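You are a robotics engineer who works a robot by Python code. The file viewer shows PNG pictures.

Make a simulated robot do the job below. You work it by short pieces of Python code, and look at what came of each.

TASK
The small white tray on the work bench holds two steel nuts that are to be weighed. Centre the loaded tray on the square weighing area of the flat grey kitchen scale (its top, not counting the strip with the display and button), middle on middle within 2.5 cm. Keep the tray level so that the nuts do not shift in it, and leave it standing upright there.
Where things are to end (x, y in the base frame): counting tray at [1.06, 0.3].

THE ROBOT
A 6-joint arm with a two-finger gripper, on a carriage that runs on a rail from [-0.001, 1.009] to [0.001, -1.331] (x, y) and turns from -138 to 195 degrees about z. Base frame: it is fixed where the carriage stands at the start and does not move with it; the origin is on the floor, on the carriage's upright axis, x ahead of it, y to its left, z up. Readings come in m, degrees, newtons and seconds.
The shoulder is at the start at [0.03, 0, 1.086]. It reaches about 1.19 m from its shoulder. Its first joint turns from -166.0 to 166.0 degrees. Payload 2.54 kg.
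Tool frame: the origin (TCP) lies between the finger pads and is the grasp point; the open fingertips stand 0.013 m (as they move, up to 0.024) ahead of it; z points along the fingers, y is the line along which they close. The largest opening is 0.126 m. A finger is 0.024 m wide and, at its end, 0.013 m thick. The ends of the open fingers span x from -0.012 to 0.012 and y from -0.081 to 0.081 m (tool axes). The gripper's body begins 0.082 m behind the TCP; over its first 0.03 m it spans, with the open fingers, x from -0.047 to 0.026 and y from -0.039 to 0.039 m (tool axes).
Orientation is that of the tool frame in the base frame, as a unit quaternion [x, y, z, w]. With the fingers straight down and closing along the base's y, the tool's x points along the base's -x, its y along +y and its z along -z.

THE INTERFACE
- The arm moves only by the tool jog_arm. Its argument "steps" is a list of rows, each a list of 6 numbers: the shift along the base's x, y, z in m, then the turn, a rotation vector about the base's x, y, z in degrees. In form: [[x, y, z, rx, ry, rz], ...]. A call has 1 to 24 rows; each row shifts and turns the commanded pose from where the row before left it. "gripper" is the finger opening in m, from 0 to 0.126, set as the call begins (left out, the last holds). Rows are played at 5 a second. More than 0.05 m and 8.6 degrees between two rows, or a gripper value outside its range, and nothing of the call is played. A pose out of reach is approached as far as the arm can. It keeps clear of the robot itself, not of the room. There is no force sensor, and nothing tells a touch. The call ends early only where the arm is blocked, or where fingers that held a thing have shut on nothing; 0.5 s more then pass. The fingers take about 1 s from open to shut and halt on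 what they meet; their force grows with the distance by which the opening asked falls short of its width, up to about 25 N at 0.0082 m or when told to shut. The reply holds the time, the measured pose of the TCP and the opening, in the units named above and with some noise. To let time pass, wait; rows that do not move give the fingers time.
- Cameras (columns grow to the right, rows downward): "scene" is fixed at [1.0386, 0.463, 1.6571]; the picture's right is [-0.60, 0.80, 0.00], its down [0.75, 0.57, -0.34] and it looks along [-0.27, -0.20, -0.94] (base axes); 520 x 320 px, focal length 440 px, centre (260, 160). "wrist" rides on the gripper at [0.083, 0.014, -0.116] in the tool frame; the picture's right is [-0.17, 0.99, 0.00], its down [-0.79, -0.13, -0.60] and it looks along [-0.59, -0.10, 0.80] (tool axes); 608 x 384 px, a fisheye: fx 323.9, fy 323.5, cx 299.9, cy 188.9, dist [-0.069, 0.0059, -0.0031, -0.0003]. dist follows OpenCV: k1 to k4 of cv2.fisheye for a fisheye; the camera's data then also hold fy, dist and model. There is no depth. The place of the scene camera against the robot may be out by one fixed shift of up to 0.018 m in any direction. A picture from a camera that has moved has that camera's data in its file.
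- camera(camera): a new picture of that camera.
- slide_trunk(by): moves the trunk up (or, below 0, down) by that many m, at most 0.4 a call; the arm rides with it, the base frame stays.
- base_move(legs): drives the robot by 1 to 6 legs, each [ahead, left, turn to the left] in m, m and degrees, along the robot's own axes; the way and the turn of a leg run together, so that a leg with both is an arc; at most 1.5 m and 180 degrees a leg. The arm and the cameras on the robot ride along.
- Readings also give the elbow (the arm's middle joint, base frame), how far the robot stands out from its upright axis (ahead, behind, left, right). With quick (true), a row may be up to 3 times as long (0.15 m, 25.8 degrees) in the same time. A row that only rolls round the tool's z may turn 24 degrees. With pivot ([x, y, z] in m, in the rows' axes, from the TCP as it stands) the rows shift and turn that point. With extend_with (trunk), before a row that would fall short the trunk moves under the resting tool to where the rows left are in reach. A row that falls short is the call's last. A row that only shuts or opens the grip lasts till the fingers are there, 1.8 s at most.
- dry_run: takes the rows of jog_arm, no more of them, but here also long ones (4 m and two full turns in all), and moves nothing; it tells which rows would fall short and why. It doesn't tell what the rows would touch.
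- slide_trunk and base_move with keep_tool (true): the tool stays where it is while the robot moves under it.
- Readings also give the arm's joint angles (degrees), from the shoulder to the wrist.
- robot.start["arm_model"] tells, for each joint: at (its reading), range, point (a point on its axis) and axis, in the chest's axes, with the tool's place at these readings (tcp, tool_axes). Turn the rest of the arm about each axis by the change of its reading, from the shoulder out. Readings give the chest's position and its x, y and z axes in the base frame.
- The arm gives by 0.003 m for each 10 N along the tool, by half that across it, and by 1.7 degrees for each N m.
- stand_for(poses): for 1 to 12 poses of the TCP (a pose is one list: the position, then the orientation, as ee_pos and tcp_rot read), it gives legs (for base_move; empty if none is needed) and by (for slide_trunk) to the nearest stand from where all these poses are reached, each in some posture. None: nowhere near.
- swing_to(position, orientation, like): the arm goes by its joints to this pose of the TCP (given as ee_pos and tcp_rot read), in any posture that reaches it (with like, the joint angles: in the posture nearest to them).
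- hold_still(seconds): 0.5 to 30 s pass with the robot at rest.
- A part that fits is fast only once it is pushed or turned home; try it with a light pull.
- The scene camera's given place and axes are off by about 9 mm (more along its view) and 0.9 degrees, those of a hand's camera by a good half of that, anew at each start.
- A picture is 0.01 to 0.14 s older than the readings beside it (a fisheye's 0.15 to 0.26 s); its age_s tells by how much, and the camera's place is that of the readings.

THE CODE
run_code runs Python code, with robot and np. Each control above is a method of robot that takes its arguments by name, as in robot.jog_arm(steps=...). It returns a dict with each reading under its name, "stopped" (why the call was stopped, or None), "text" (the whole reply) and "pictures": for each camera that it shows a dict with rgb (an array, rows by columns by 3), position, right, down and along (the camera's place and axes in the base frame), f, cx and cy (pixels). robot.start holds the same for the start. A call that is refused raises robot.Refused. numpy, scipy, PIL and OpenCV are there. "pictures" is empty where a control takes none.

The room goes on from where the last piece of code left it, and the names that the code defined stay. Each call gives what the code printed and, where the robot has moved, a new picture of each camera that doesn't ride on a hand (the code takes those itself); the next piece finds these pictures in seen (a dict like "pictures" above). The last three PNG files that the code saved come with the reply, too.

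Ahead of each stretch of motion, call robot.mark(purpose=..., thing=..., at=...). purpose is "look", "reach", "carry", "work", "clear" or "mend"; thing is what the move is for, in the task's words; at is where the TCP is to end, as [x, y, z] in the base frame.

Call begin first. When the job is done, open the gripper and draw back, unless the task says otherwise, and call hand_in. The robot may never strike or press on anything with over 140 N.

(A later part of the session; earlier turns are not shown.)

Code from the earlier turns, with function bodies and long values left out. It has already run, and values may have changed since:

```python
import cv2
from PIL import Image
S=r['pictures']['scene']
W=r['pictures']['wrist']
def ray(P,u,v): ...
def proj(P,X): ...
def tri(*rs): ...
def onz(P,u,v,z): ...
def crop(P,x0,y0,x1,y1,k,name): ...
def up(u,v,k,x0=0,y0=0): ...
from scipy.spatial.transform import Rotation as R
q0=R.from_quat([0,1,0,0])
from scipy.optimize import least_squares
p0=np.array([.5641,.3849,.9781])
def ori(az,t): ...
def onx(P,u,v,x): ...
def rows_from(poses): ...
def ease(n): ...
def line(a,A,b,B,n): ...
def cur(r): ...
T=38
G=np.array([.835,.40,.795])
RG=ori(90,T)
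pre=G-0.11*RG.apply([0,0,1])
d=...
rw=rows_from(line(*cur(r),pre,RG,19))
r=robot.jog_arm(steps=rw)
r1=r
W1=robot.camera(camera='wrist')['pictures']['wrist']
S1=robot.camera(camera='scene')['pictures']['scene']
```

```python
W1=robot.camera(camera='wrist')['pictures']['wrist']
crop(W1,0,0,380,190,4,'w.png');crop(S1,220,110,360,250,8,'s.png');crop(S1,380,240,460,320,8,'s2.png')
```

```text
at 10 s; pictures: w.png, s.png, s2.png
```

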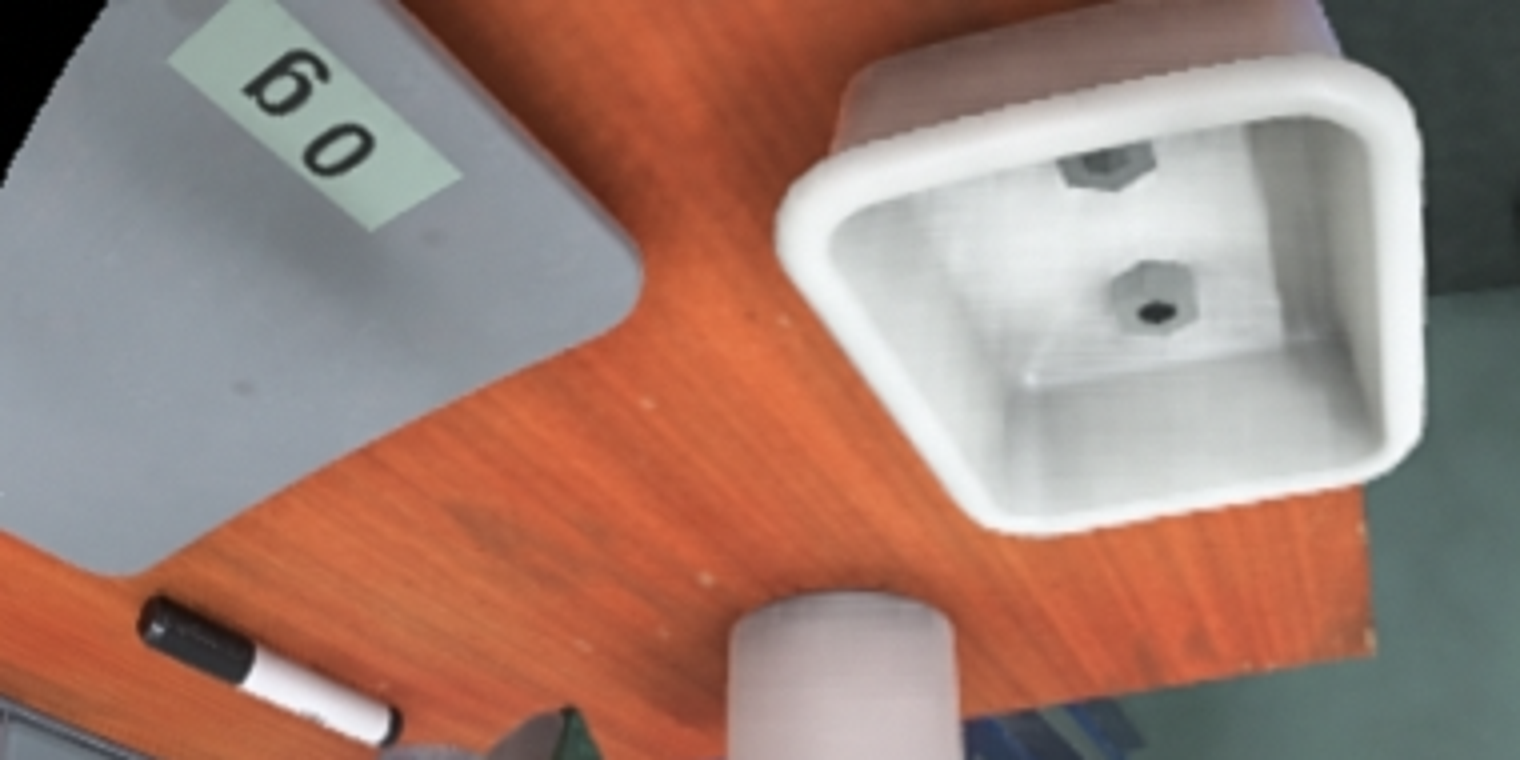

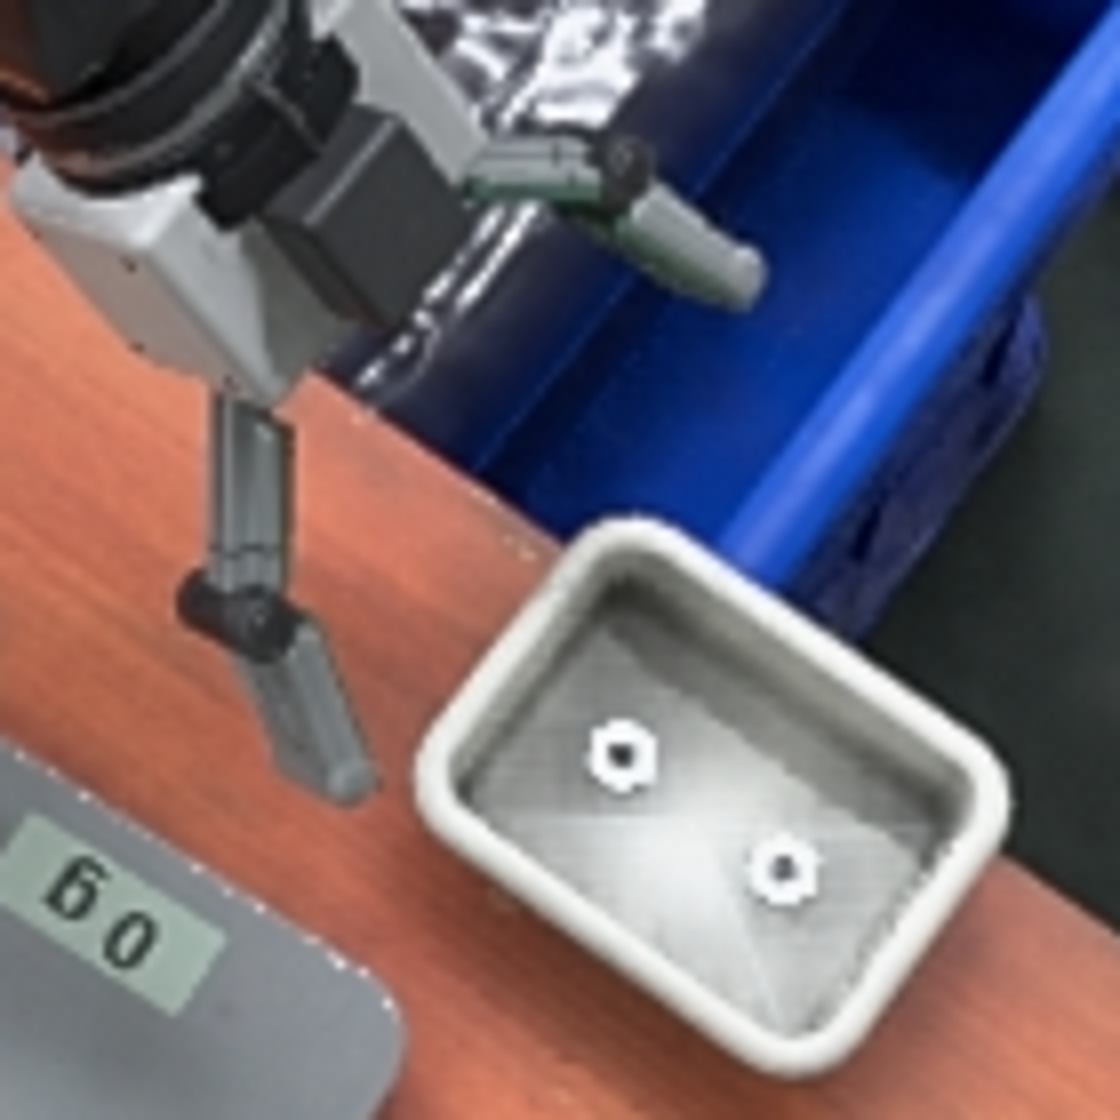

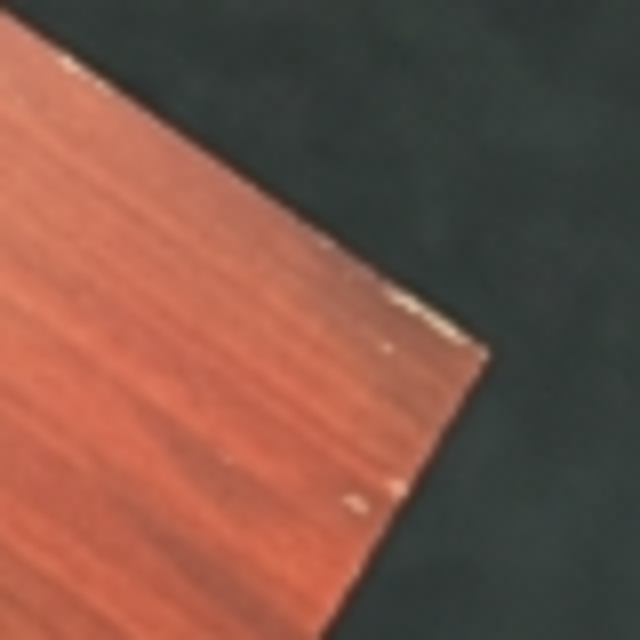

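```python
s6=lambda u,v:up(u,v,6,130,160);w6=lambda u,v:up(u,v,6,220,200);w4=lambda u,v:up(u,v,4);s8=lambda u,v:up(u,v,8,220,110)
obs={'nut1':dict(S=s8(622,755),W=w6(628,299)),
'nut2':dict(S=s8(784,870),W=w6(830,270),W1=w4(1157,313)),
'd1':dict(S=s6(526,366),W=w6(314,638),W1=w4(167,61)),
'd2':dict(S=s6(672,463),W=w6(511,615),W1=w4(373,232)),
'd3':dict(S=s6(711,404),W=w6(497,569),W1=w4(463,176)),
'd4':dict(S=s6(565,308),W=w6(291,592)),
'btn':dict(S=s6(483,296),W=w6(223,626)),
'sp1':dict(S=s6(612,650),W1=w4(243,387)),
'sp2':dict(S=s6(709,456),W1=w4(432,237)),
'logo':dict(S=s6(312,847),W=w6(543,849)),
't1':dict(S=s6(921,657),W1=w4(648,403)),
't2':dict(S=s6(1096,925),W1=w4(706,579),W=w6(1153,528)),
'tc':dict(S=up(491,353,8,380,240),W1=w4(1376,654))}
names=list(obs);cams0=dict(S=S,W=W,W1=W1)
def adj(P,d):
    M=np.array([P['right'],P['down'],P['along']]).T
    M2=M@R.from_rotvec(d[3:]).as_matrix()
    Q=dict(P);Q.update(position=P['position']+M@d[:3],right=M2[:,0],down=M2[:,1],along=M2[:,2]);return Q
X0=np.array([tri(*[ray(cams0[c],*u) for c,u in obs[n].items()])[0] for n in names])
pa,Ra=cur(r1)
def res(x):
    C=dict(S=adj(S,x[:6]),W=adj(W,x[6:12]),W1=adj(W1,x[6:12]))
    zs,zt,hy,tz=x[12:16];X=x[16:].reshape(-1,3);o=[]
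    for n,P in zip(names,X):
        for c,u in obs[n].items(): o+=list((proj(C[c],P)-u)/(0.5 if c=='S' else 0.8))
        if n[0]=='t':o.append((P[2]-zt)/.0005)
        elif n[0]!='n':o.append((P[2]-zs)/.0007)
    for (p,Q),uv in (((p0,q0),[up(200,408,10,340,0),up(955,858,10,340,0)]),((pa,Ra),[s8(355,790),s8(752,283)])):
        for sy,u in zip((-1,1),uv): o+=list((proj(C['S'],p+Q.apply([-.009,sy*hy,tz]))-u)/1.2)
    o+=list(x[:3]/.011)+list(x[3:6]/np.radians(.6))+list(x[6:9]/.0035)+list(x[9:12]/np.radians(.35))+[(tz-.009)/.004]
    return np.array(o)
sol=least_squares(res,np.r_[np.zeros(12),.78,.76,.08,.01,X0.ravel()],x_scale=.01);x=sol.x
sd=np.sqrt(np.diag(np.linalg.inv(sol.jac.T@sol.jac)))
print(sol.cost,x[:16].round(4),sd[:19].round(4))
for n,P in zip(names,x[16:].reshape(-1,3)):print(n,P.round(4))
dS,dW=x[:6].copy(),x[6:12].copy();Sc,Wc,W1c=adj(S,dS),adj(W,dW),adj(W1,dW)
# rim as a tube round a rounded rectangle
def loop(cx,cy,z,a,b,rc,yaw,n=40):
    P=[]
    for k,(sx,sy) in enumerate([(1,1),(-1,1),(-1,-1),(1,-1)]):
        for t in np.linspace(0,np.pi/2,10)+k*np.pi/2:P.append([sx*(a-rc)+rc*np.cos(t),sy*(b-rc)+rc*np.sin(t),0])
    P=np.array(P+[P[0]]);L=np.r_[0,np.cumsum(np.linalg.norm(np.diff(P,axis=0),axis=1))];s=np.linspace(0,L[-1],1500)
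    P=np.c_[[np.interp(s,L,P[:,i]) for i in range(3)]].T
    return R.from_euler('z',yaw).apply(P)+[cx,cy,z]
ed=[ray(W1c,*w4(*p)) for p in [(900,131),(1100,85),(1300,55),(1400,95),(1423,200),(1425,400),(1400,463),(1300,495),(1100,530),(990,527),(900,425),(820,313),(777,235),(810,170),(950,180),(1200,128),(1372,200),(1382,400),(1200,492)]]
ed+=[ray(Sc,*s8(*p)) for p in [(635,514),(740,565),(900,683),(1010,800),(950,935),(880,1030),(795,1077),(660,1000),(520,897),(415,785),(480,665),(550,570),(780,640),(910,920),(640,935),(520,675)]]
ed+=[ray(Wc,*w6(*p)) for p in [(520,236),(720,205),(920,178),(1013,240),(1008,400),(930,468),(760,491),(485,460),(445,320)]]
def rr(v):
    P=loop(*v[:7]);return [np.linalg.norm(np.cross(P-o,d),axis=1).min()-v[7] for o,d in ed]
for z0 in (.795,.80,.805):
    f=least_squares(rr,[.832,.403,z0,.046,.059,.012,0,.004],x_scale=[.001]*6+[.02,.001]);print(f.x.round(4),np.std(f.fun))
```

```text
13.455372512168738 [-0.0113  0.006  -0.0074 -0.008  -0.0201  0.0064  0.0025  0.0015  0.0108
 -0.001  -0.0055  0.008   0.7721  0.7535  0.078   0.008 ] [0.0063 0.0065 0.0054 0.0073 0.0074 0.0045 0.0017 0.0032 0.002  0.0027
 0.0041 0.0039 0.0042 0.0044 0.0012 0.0023 0.0015 0.0017 0.0045]
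nut1 [0.8438 0.3746 0.7651]
nut2 [0.8437 0.4251 0.7646]
d1 [0.9727 0.2645 0.7723]
d2 [0.9684 0.3249 0.7722]
d3 [0.9448 0.3231 0.7719]
d4 [0.9485 0.2628 0.772 ]
btn [0.9626 0.2376 0.7722]
sp1 [1.0289 0.3468 0.7721]
sp2 [0.9592 0.3331 0.7721]
logo [1.1358 0.3085 0.7721]
t1 [0.9672 0.4288 0.7535]
t2 [1.0015 0.5242 0.7536]
tc [0.8014 0.6941 0.7535]
[0.8433 0.4004 0.7897 0.0464 0.0624 0.0171 0.0014 0.0043] 0.000958167826320506
[0.8433 0.4004 0.7897 0.0465 0.0624 0.0171 0.0014 0.0043] 0.000958221335250519
[8.433e-01 4.004e-01 7.897e-01 4.640e-02 6.240e-02 1.710e-02 6.000e-04
 4.300e-03] 0.00095815620238065
at 10 s; pictures: none, as the robot has not moved
```

```python
G=np.array([.8425,.403,.786])
robot.mark(purpose='reach',thing='small white tray',at=G.tolist())
r=robot.jog_arm(steps=rows_from(line(*cur(r),G,RG,9)));print(r['text'])
W2=robot.camera(camera='wrist')['pictures']['wrist'];S2=robot.camera(camera='scene')['pictures']['scene']
def overlay(P,Pc,pts,k,name):
    im=cv2.resize(P['rgb'],None,fx=k,fy=k,interpolation=cv2.INTER_CUBIC)
    for X in pts:
        u=(proj(Pc,X)+.5)*k-.5;cv2.circle(im,tuple(int(round(a)) for a in u),2,(255,0,0),-1)
    Image.fromarray(im).save(name)
rim=f.x.copy()
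overlay(W2,adj(W2,dW),list(loop(*rim[:7])[::25])+list(x[16:].reshape(-1,3)),2,'w.png');crop(S2,220,130,380,270,7,'s.png')
```

```text
time: 12.7
ee_pos: [0.8427, 0.4033, 0.7853]
tcp_rot: [0.67, -0.667, -0.232, -0.231]
opening: 0.1245
joint angles: [1.0, 67.9, 0.0, 133.3, 38.2, 90.9, -91.0]
elbow: [0.4455, 0.2662, 1.2545]
joints allow a turn about the tool's z of: [260.0, -80.0]
trunk travel left (down, up): [-0.306, 0.184]
robot x, y, heading: [0.0, 0.2713, -0.2]
stands out: [0.924, 0.238, 0.966, 1.835]
chest position: [-0.0011, 0.2721, 1.086]
chest axes: [[1.0, -0.0023, 0.0], [0.0023, 1.0, 0.0], [0.0, 0.0, 1.0]]
at 13 s; pictures: scene, w.png, s.png
```

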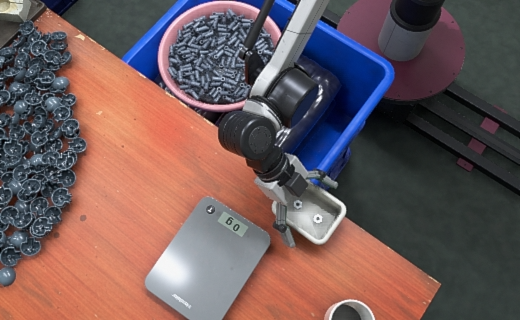

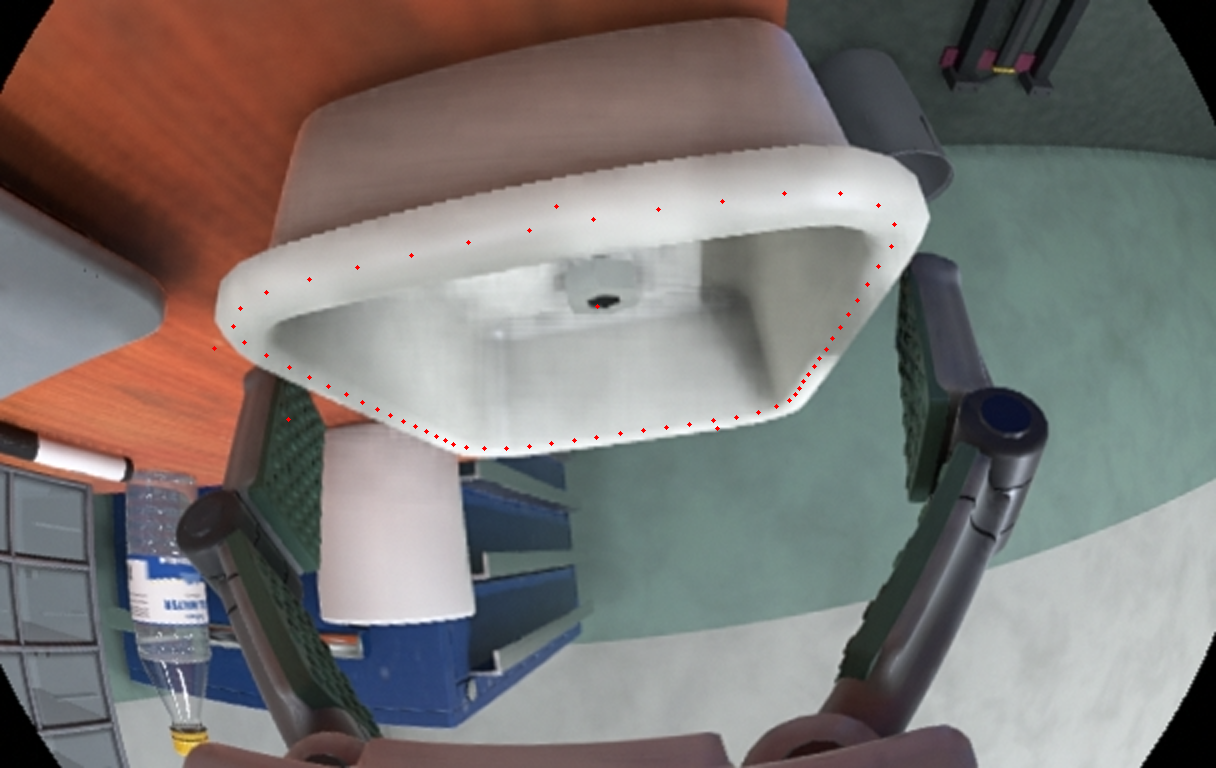

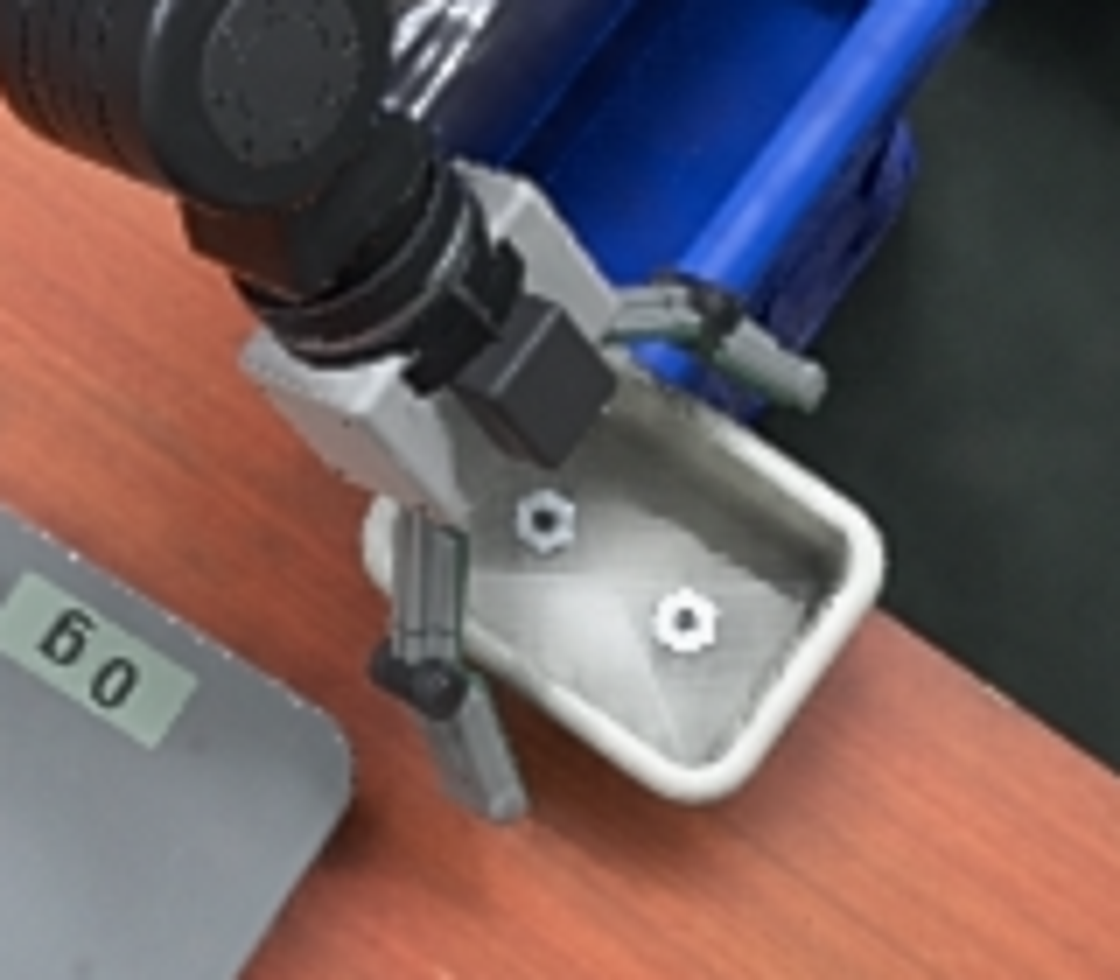

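```python
robot.mark(purpose='reach',thing='small white tray',at=G.tolist())
r=robot.jog_arm(steps=[[0]*6],gripper=0.085);print(r['text'])
W3=robot.camera(camera='wrist')['pictures']['wrist'];S3=robot.camera(camera='scene')['pictures']['scene']
overlay(W3,adj(W3,dW),list(loop(*rim[:7])[::25])+list(x[16:].reshape(-1,3)),2,'w.png');crop(S3,220,130,380,270,7,'s.png')
# scale outline
for n,ps in dict(near=[(540,250),(790,410)],right=[(400,257),(120,680)],far=[(130,795),(340,945)],left=[(820,540),(570,935)]).items():
    print(n,[onz(Sc,*s6(*p),.772)[:2].round(4).tolist() for p in ps])
```

```text
time: 13.4
ee_pos: [0.8426, 0.4033, 0.7856]
tcp_rot: [0.67, -0.667, -0.23, -0.231]
opening: 0.1009
joint angles: [0.9, 67.8, 0.0, 133.4, 38.0, 90.7, -91.1]
elbow: [0.4448, 0.2652, 1.254]
joints allow a turn about the tool's z of: [260.0, -80.0]
trunk travel left (down, up): [-0.306, 0.184]
robot x, y, heading: [0.0, 0.2713, -0.2]
stands out: [0.911, 0.238, 0.966, 1.835]
chest position: [-0.0012, 0.2721, 1.086]
chest axes: [[1.0, -0.0022, 0.0001], [0.0022, 1.0, 0.0], [-0.0001, 0.0, 1.0]]
near [[0.9378, 0.2428], [0.93, 0.3458]]
right [[0.9691, 0.2055], [1.1344, 0.2235]]
far [[1.1596, 0.2506], [1.1531, 0.335]]
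left [[0.9587, 0.3802], [1.1062, 0.3916]]
at 13 s; pictures: scene, w.png, s.png
```

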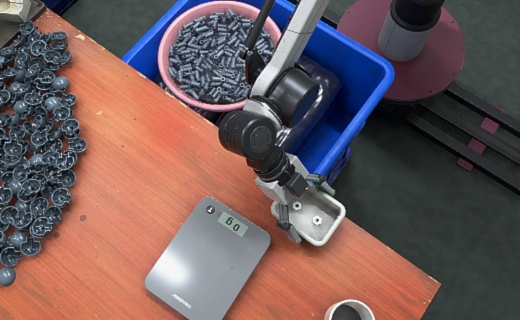

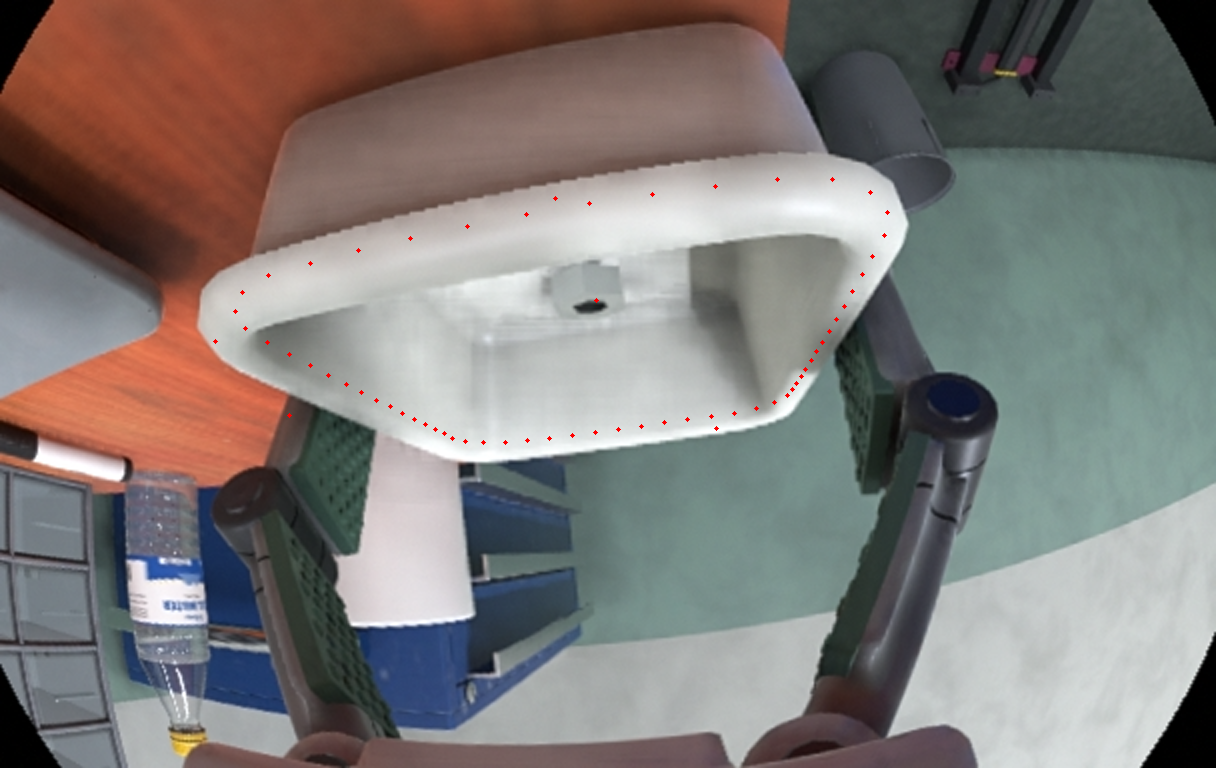

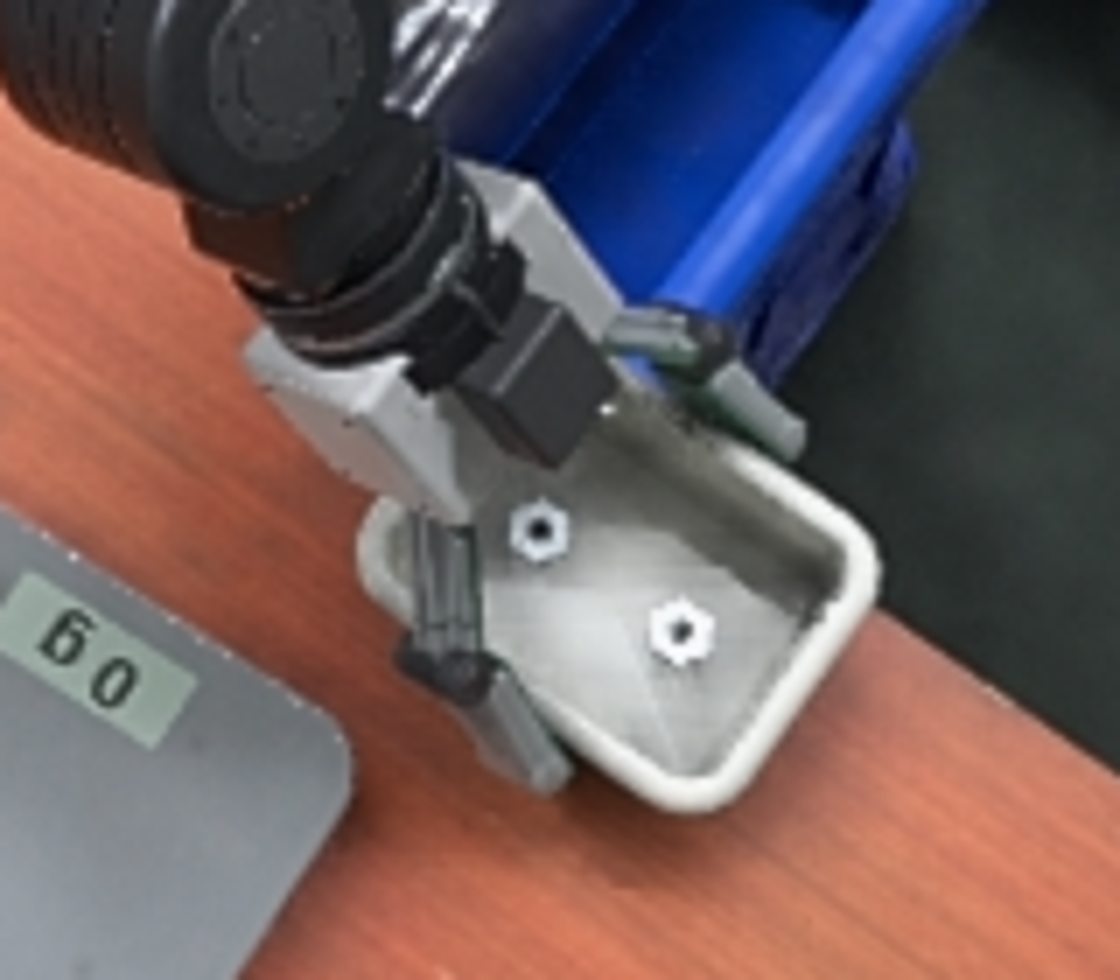

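```python
PL=np.array([1.066,.301,.8045]);RP=ori(4.7,T)
robot.mark(purpose='carry',thing='small white tray',at=PL.tolist())
L=G+[.004,-.002,.05]
r=robot.jog_arm(steps=rows_from(line(G,RG,L,RG,7)));print(r['text'])
W4=robot.camera(camera='wrist')['pictures']['wrist'];S4=robot.camera(camera='scene')['pictures']['scene']
crop(W4,0,0,608,384,2,'w.png');crop(S4,220,130,380,270,7,'s.png')
```

```text
time: 15.3
ee_pos: [0.8469, 0.401, 0.8336]
tcp_rot: [0.67, -0.667, -0.231, -0.231]
opening: 0.0842
joint angles: [1.1, 63.7, 0.0, 129.7, 38.1, 90.9, -91.2]
elbow: [0.4315, 0.2661, 1.2843]
joints allow a turn about the tool's z of: [260.0, -80.0]
trunk travel left (down, up): [-0.306, 0.184]
robot x, y, heading: [0.0, 0.2713, -0.2]
stands out: [0.91, 0.238, 0.966, 1.835]
chest position: [-0.0011, 0.2721, 1.0859]
chest axes: [[1.0, -0.0023, 0.0], [0.0023, 1.0, 0.0], [0.0, 0.0, 1.0]]
stopped in row 7: the held thing left the tool; the commanded pose is now the measured one
at 15 s; pictures: scene, w.png, s.png
```

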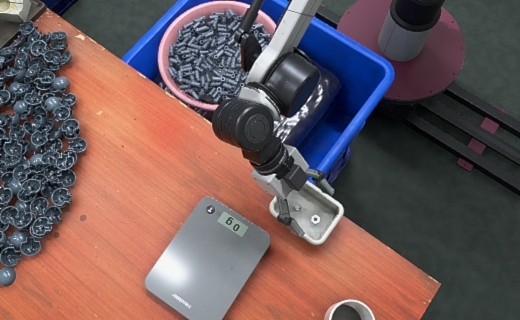

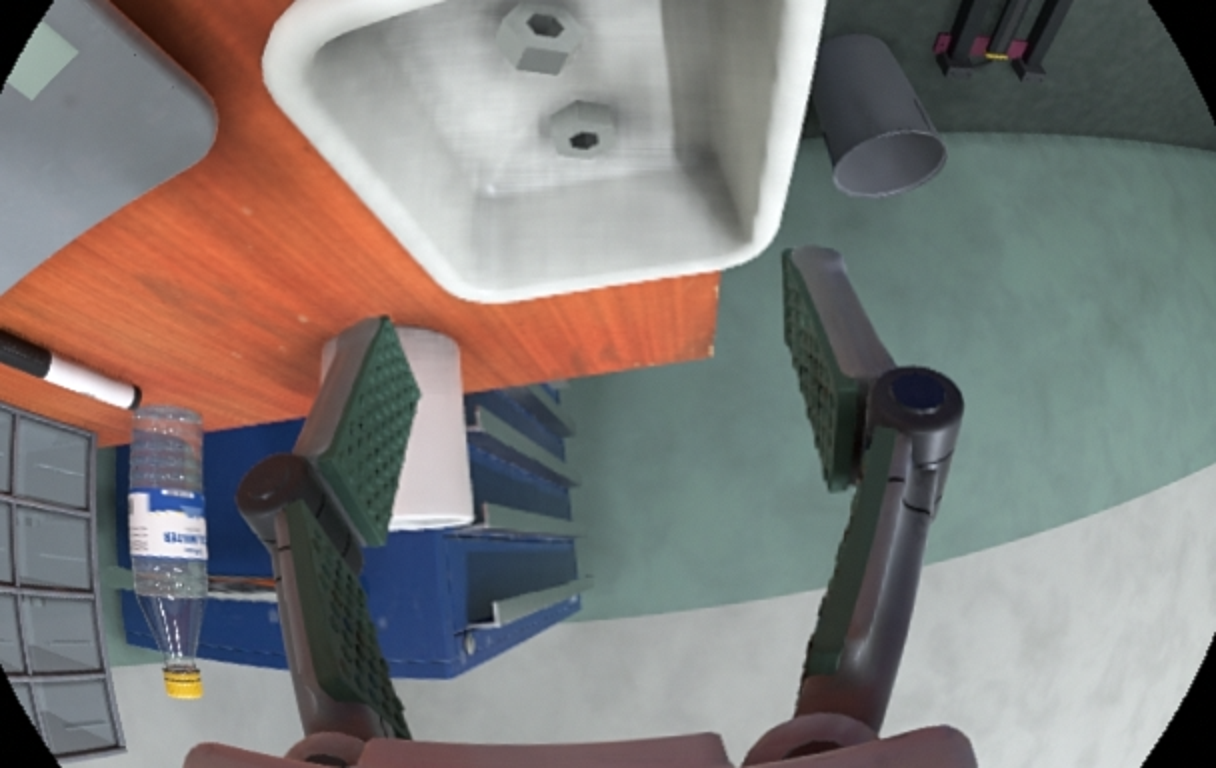

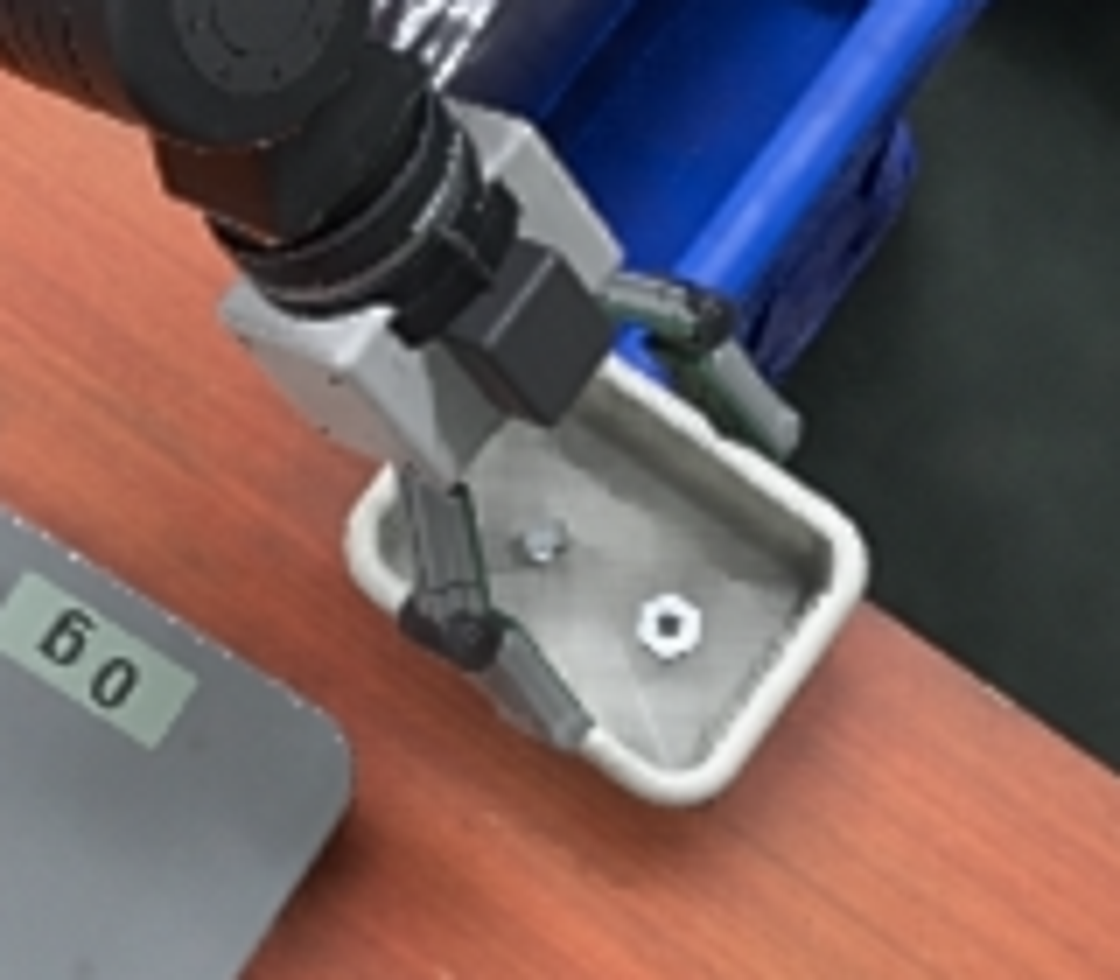

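```python
r4=r
W4=robot.camera(camera='wrist')['pictures']['wrist'];S4=robot.camera(camera='scene')['pictures']['scene']
def toolpt(p,tx):
    X=onx(Wc,*up(*p,2),p0[0]-tx);return q0.inv().apply(X-p0).round(4)
for lab,ps in [('0.125',[(285,355),(243,492),(325,425),(318,568),(905,256),(938,425),(895,340),(910,500)]),('0.084',[(388,317),(316,460),(420,396),(384,544),(784,250),(832,380),(784,335),(832,490)])]:
    print(lab)
    for n,p,tx in zip(['L tip n','L base n','L tip f','L base f','R tip n','R base n','R tip f','R base f'],ps,[.012,.012,-.012,-.012]*2): print('  ',n,toolpt(p,tx))
print('0.101',toolpt((290,472),.012),toolpt((358,552),-.012),toolpt((874,392),.012),toolpt((863,492),-.012))
crop(W4,100,100,500,384,4,'w.png');crop(W4,220,0,340,100,10,'w2.png');crop(S4,265,170,350,250,12,'s.png')
```

```text
0.125
   L tip n [ 0.012  -0.0674 -0.0009]
   L base n [ 0.012  -0.0574 -0.0449]
   L tip f [-0.012  -0.069   0.0028]
   L base f [-0.012  -0.0549 -0.0427]
   R tip n [0.012  0.0688 0.0003]
   R base n [ 0.012   0.0535 -0.0493]
   R tip f [-0.012   0.0698  0.0044]
   R base f [-0.012   0.0555 -0.0424]
0.084
   L tip n [ 0.012  -0.0423  0.007 ]
   L base n [ 0.012  -0.0434 -0.0384]
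   L tip f [-0.012  -0.0435  0.0092]
   L base f [-0.012  -0.041  -0.0371]
   R tip n [0.012  0.044  0.0088]
   R base n [ 0.012   0.0408 -0.0357]
   R tip f [-0.012   0.0443  0.0126]
   R base f [-0.012   0.0421 -0.0366]
0.101 [ 0.012  -0.0482 -0.0408] [-0.012  -0.0465 -0.0389] [ 0.012   0.0464 -0.0399] [-0.012   0.0475 -0.0384]
at 15 s; pictures: w.png, w2.png, s.png
```

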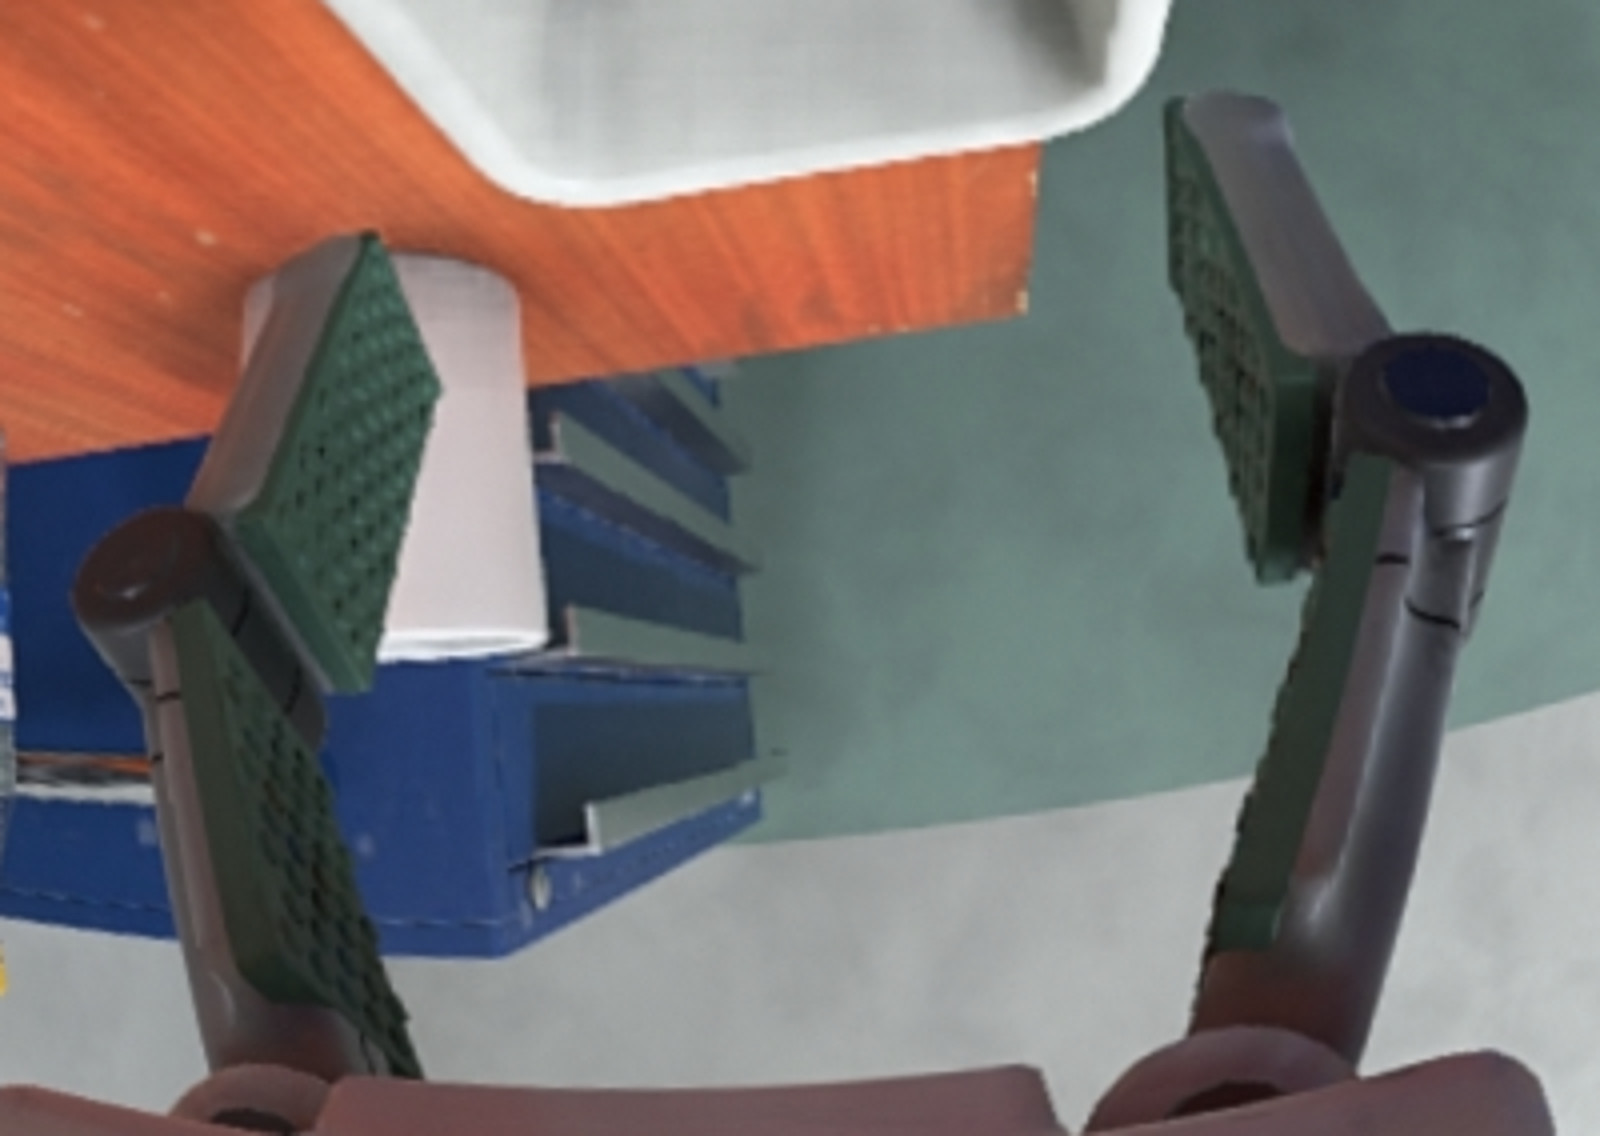

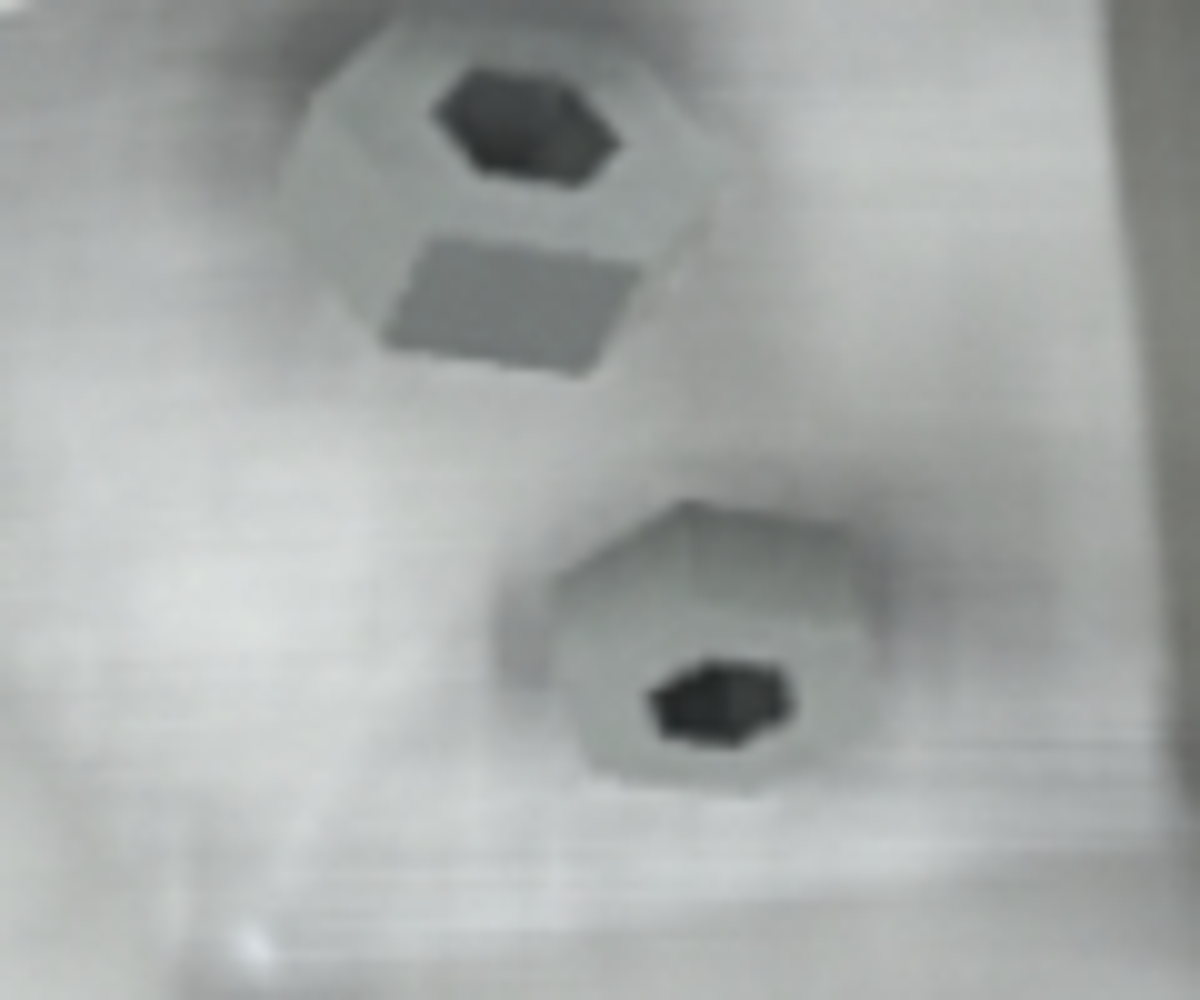

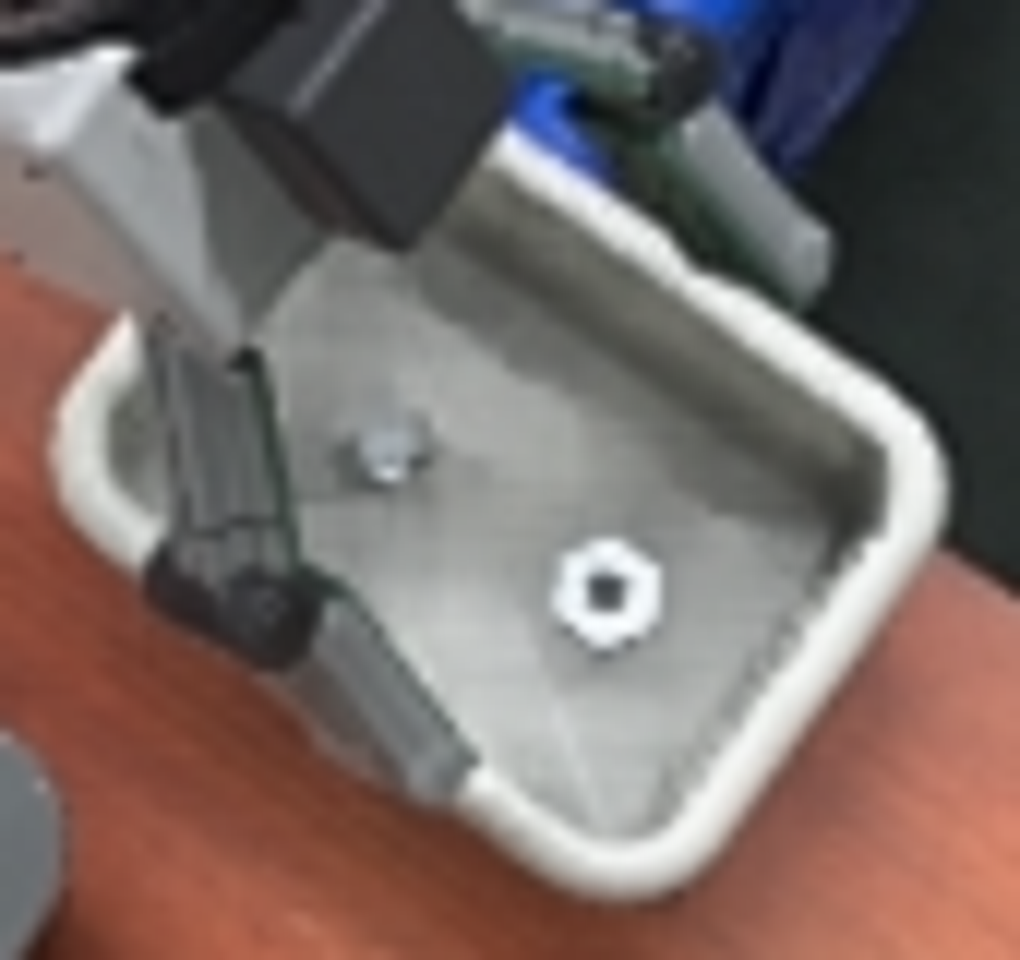

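```python
W2c,W4c=adj(W2,dW),adj(W4,dW)
w2=lambda u,v:up(u,v,2);s12=lambda u,v:up(u,v,12,265,170);w10=lambda u,v:up(u,v,10,220,0)
ed0=list(ed)
ed=ed0+[ray(W2c,*w2(*p)) for p in [(216,315),(240,264),(400,211),(600,167),(800,145),(900,164),(929,217),(870,315),(800,410),(650,435),(500,457),(350,415),(280,378),(400,291),(600,252),(800,227)]]
f=least_squares(rr,rim,x_scale=[.001]*6+[.02,.001]);rim0=f.x.copy();print('start',rim0.round(4),np.std(f.fun))
ed=[ray(W4c,*w2(*p)) for p in [(263,70),(285,12),(340,180),(430,275),(490,303),(620,286),(730,268),(780,225),(808,100),(824,10),(400,20),(380,165)]]+[ray(Sc,*s12(*p)) for p in [(52,445),(100,340),(130,570),(520,855),(620,900),(770,785),(880,630),(947,490),(860,370),(600,180),(800,650),(700,320)]]
g=least_squares(lambda v:rr(np.r_[v[0],v[1],rim0[2:6],v[2],rim0[7]]),[.846,.397,0],x_scale=[.001,.001,.02]);print('now',g.x.round(4),np.std(g.fun));tr=g.x.copy()
print('nut2 now',tri(ray(W4c,*w10(722,703)),ray(Sc,*s12(606,591))))
print('nut1 top now',tri(ray(W4c,*w10(511,306)),ray(Sc,*s12(388,447))))
for z in (.771,.773,.775):print(z,[onz(W4c,*w10(*p),z)[:2].round(4).tolist() for p in [(432,237),(645,264),(588,377),(380,345)]])
print('bottom edge',[onz(W2c,*w2(*p),.7535)[:2].round(4).tolist() for p in [(303,125),(320,108),(400,83),(600,32),(740,18),(775,25),(790,40)]])
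for yy in (.348,.353):
  print('wall sil',[(lambda o,d:(o+d*(yy-o[1])/d[1]).round(4).tolist())(*ray(W2c,*w2(*p))) for p in [(302,127),(272,243),(792,40),(848,144)]])
print('inner floor',[onz(W4c,*w2(*p),.7565)[:2].round(4).tolist() for p in [(662,20),(672,140),(492,195),(600,180)]])
def pin(t,az=0): return R.from_euler('z',az,degrees=True)*R.from_euler('y',-t,degrees=True)*ori(90,0)
for t in (8,12,15,18,22):
    print(t,robot.dry_run(steps=rows_from([cur(r4),(np.array([.80,.397,.79]),pin(t)),(np.array([.80,.397,.83]),pin(t)),(np.array([1.017,.297,.83]),pin(t,4)),(np.array([1.017,.297,.805]),pin(t,4))]))['text'])
```

```text
start [ 0.8432  0.4005  0.7891  0.0465  0.0624  0.0168 -0.0039  0.0042] 0.0009687632533890915
now [0.8466 0.3968 0.0036] 0.0005794251145316429
nut2 now (array([0.8469, 0.422 , 0.7645]), [0.0003, 0.0003])
nut1 top now (array([0.8504, 0.3782, 0.7726]), [0.0005, 0.0005])
0.771 [[0.8525, 0.3746], [0.844, 0.3789], [0.8478, 0.3859], [0.8563, 0.3809]]
0.773 [[0.8522, 0.3726], [0.8438, 0.377], [0.8476, 0.3838], [0.8559, 0.3788]]
0.775 [[0.8518, 0.3707], [0.8436, 0.375], [0.8473, 0.3816], [0.8555, 0.3768]]
bottom edge [[0.881, 0.3492], [0.8763, 0.3467], [0.862, 0.3469], [0.8309, 0.3457], [0.8102, 0.3462], [0.8047, 0.3483], [0.8019, 0.352]]
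wall sil [[0.8803, 0.348, 0.7551], [0.8828, 0.348, 0.7763], [0.8031, 0.348, 0.7574], [0.801, 0.348, 0.7774]]
wall sil [[0.8839, 0.353, 0.7502], [0.8866, 0.353, 0.773], [0.8012, 0.353, 0.7526], [0.799, 0.353, 0.7741]]
inner floor [[0.8214, 0.3866], [0.8213, 0.4396], [0.8818, 0.4535], [0.8459, 0.4564]]
8 would fall short: row 3, 4 (row 3: joint 2 at its end (1 is at the shoulder); short by 0.004 m and 0.0 degrees; the last pose is in reach with the trunk moved by -0.05 m; with extend_with the robot looks for a place from which the rows are in reach)
12 every row is in reach
15 every row is in reach
18 every row is in reach
22 every row is in reach
at 15 s; pictures: scene
```

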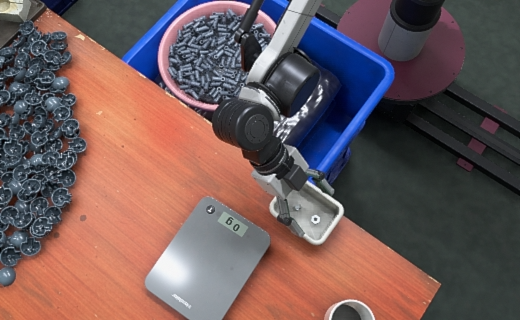

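```python
N=np.array([.850,.378,.773]);u=np.array([np.cos(np.radians(62)),np.sin(np.radians(62)),0]);RN=ori(62,18)
H=N+u*.016;H[2]=.808
robot.mark(purpose='mend',thing='steel nut',at=[H[0],H[1],.785])
r=robot.jog_arm(steps=rows_from(line(*cur(r4),H,RN,8)),gripper=0.0);print(r['text']);r5=r
W5=robot.camera(camera='wrist')['pictures']['wrist'];S5=robot.camera(camera='scene')['pictures']['scene']
rimn=np.r_[tr[0],tr[1],rim0[2:6],tr[2]]
overlay(W5,adj(W5,dW),list(loop(*rimn)[::25])+[N,[.8469,.422,.7645]],2,'w.png');crop(W5,220,30,380,270,5,'w2.png');crop(S5,220,130,380,270,7,'s.png')
```

```text
time: 17.3
ee_pos: [0.8589, 0.3933, 0.8092]
tcp_rot: [-0.509, 0.846, 0.083, 0.136]
opening: 0.0002
joint angles: [-4.0, 60.3, 0.0, 131.7, 15.8, 80.6, -59.4]
elbow: [0.4167, 0.2993, 1.3084]
joints allow a turn about the tool's z of: [230.0, -110.0]
trunk travel left (down, up): [-0.306, 0.184]
robot x, y, heading: [0.0, 0.2713, -0.2]
stands out: [0.892, 0.238, 0.966, 1.835]
chest position: [-0.0011, 0.2721, 1.0859]
chest axes: [[1.0, -0.0023, 0.0], [0.0023, 1.0, 0.0], [0.0, 0.0, 1.0]]
at 17 s; pictures: scene, w.png, w2.png, s.png
```

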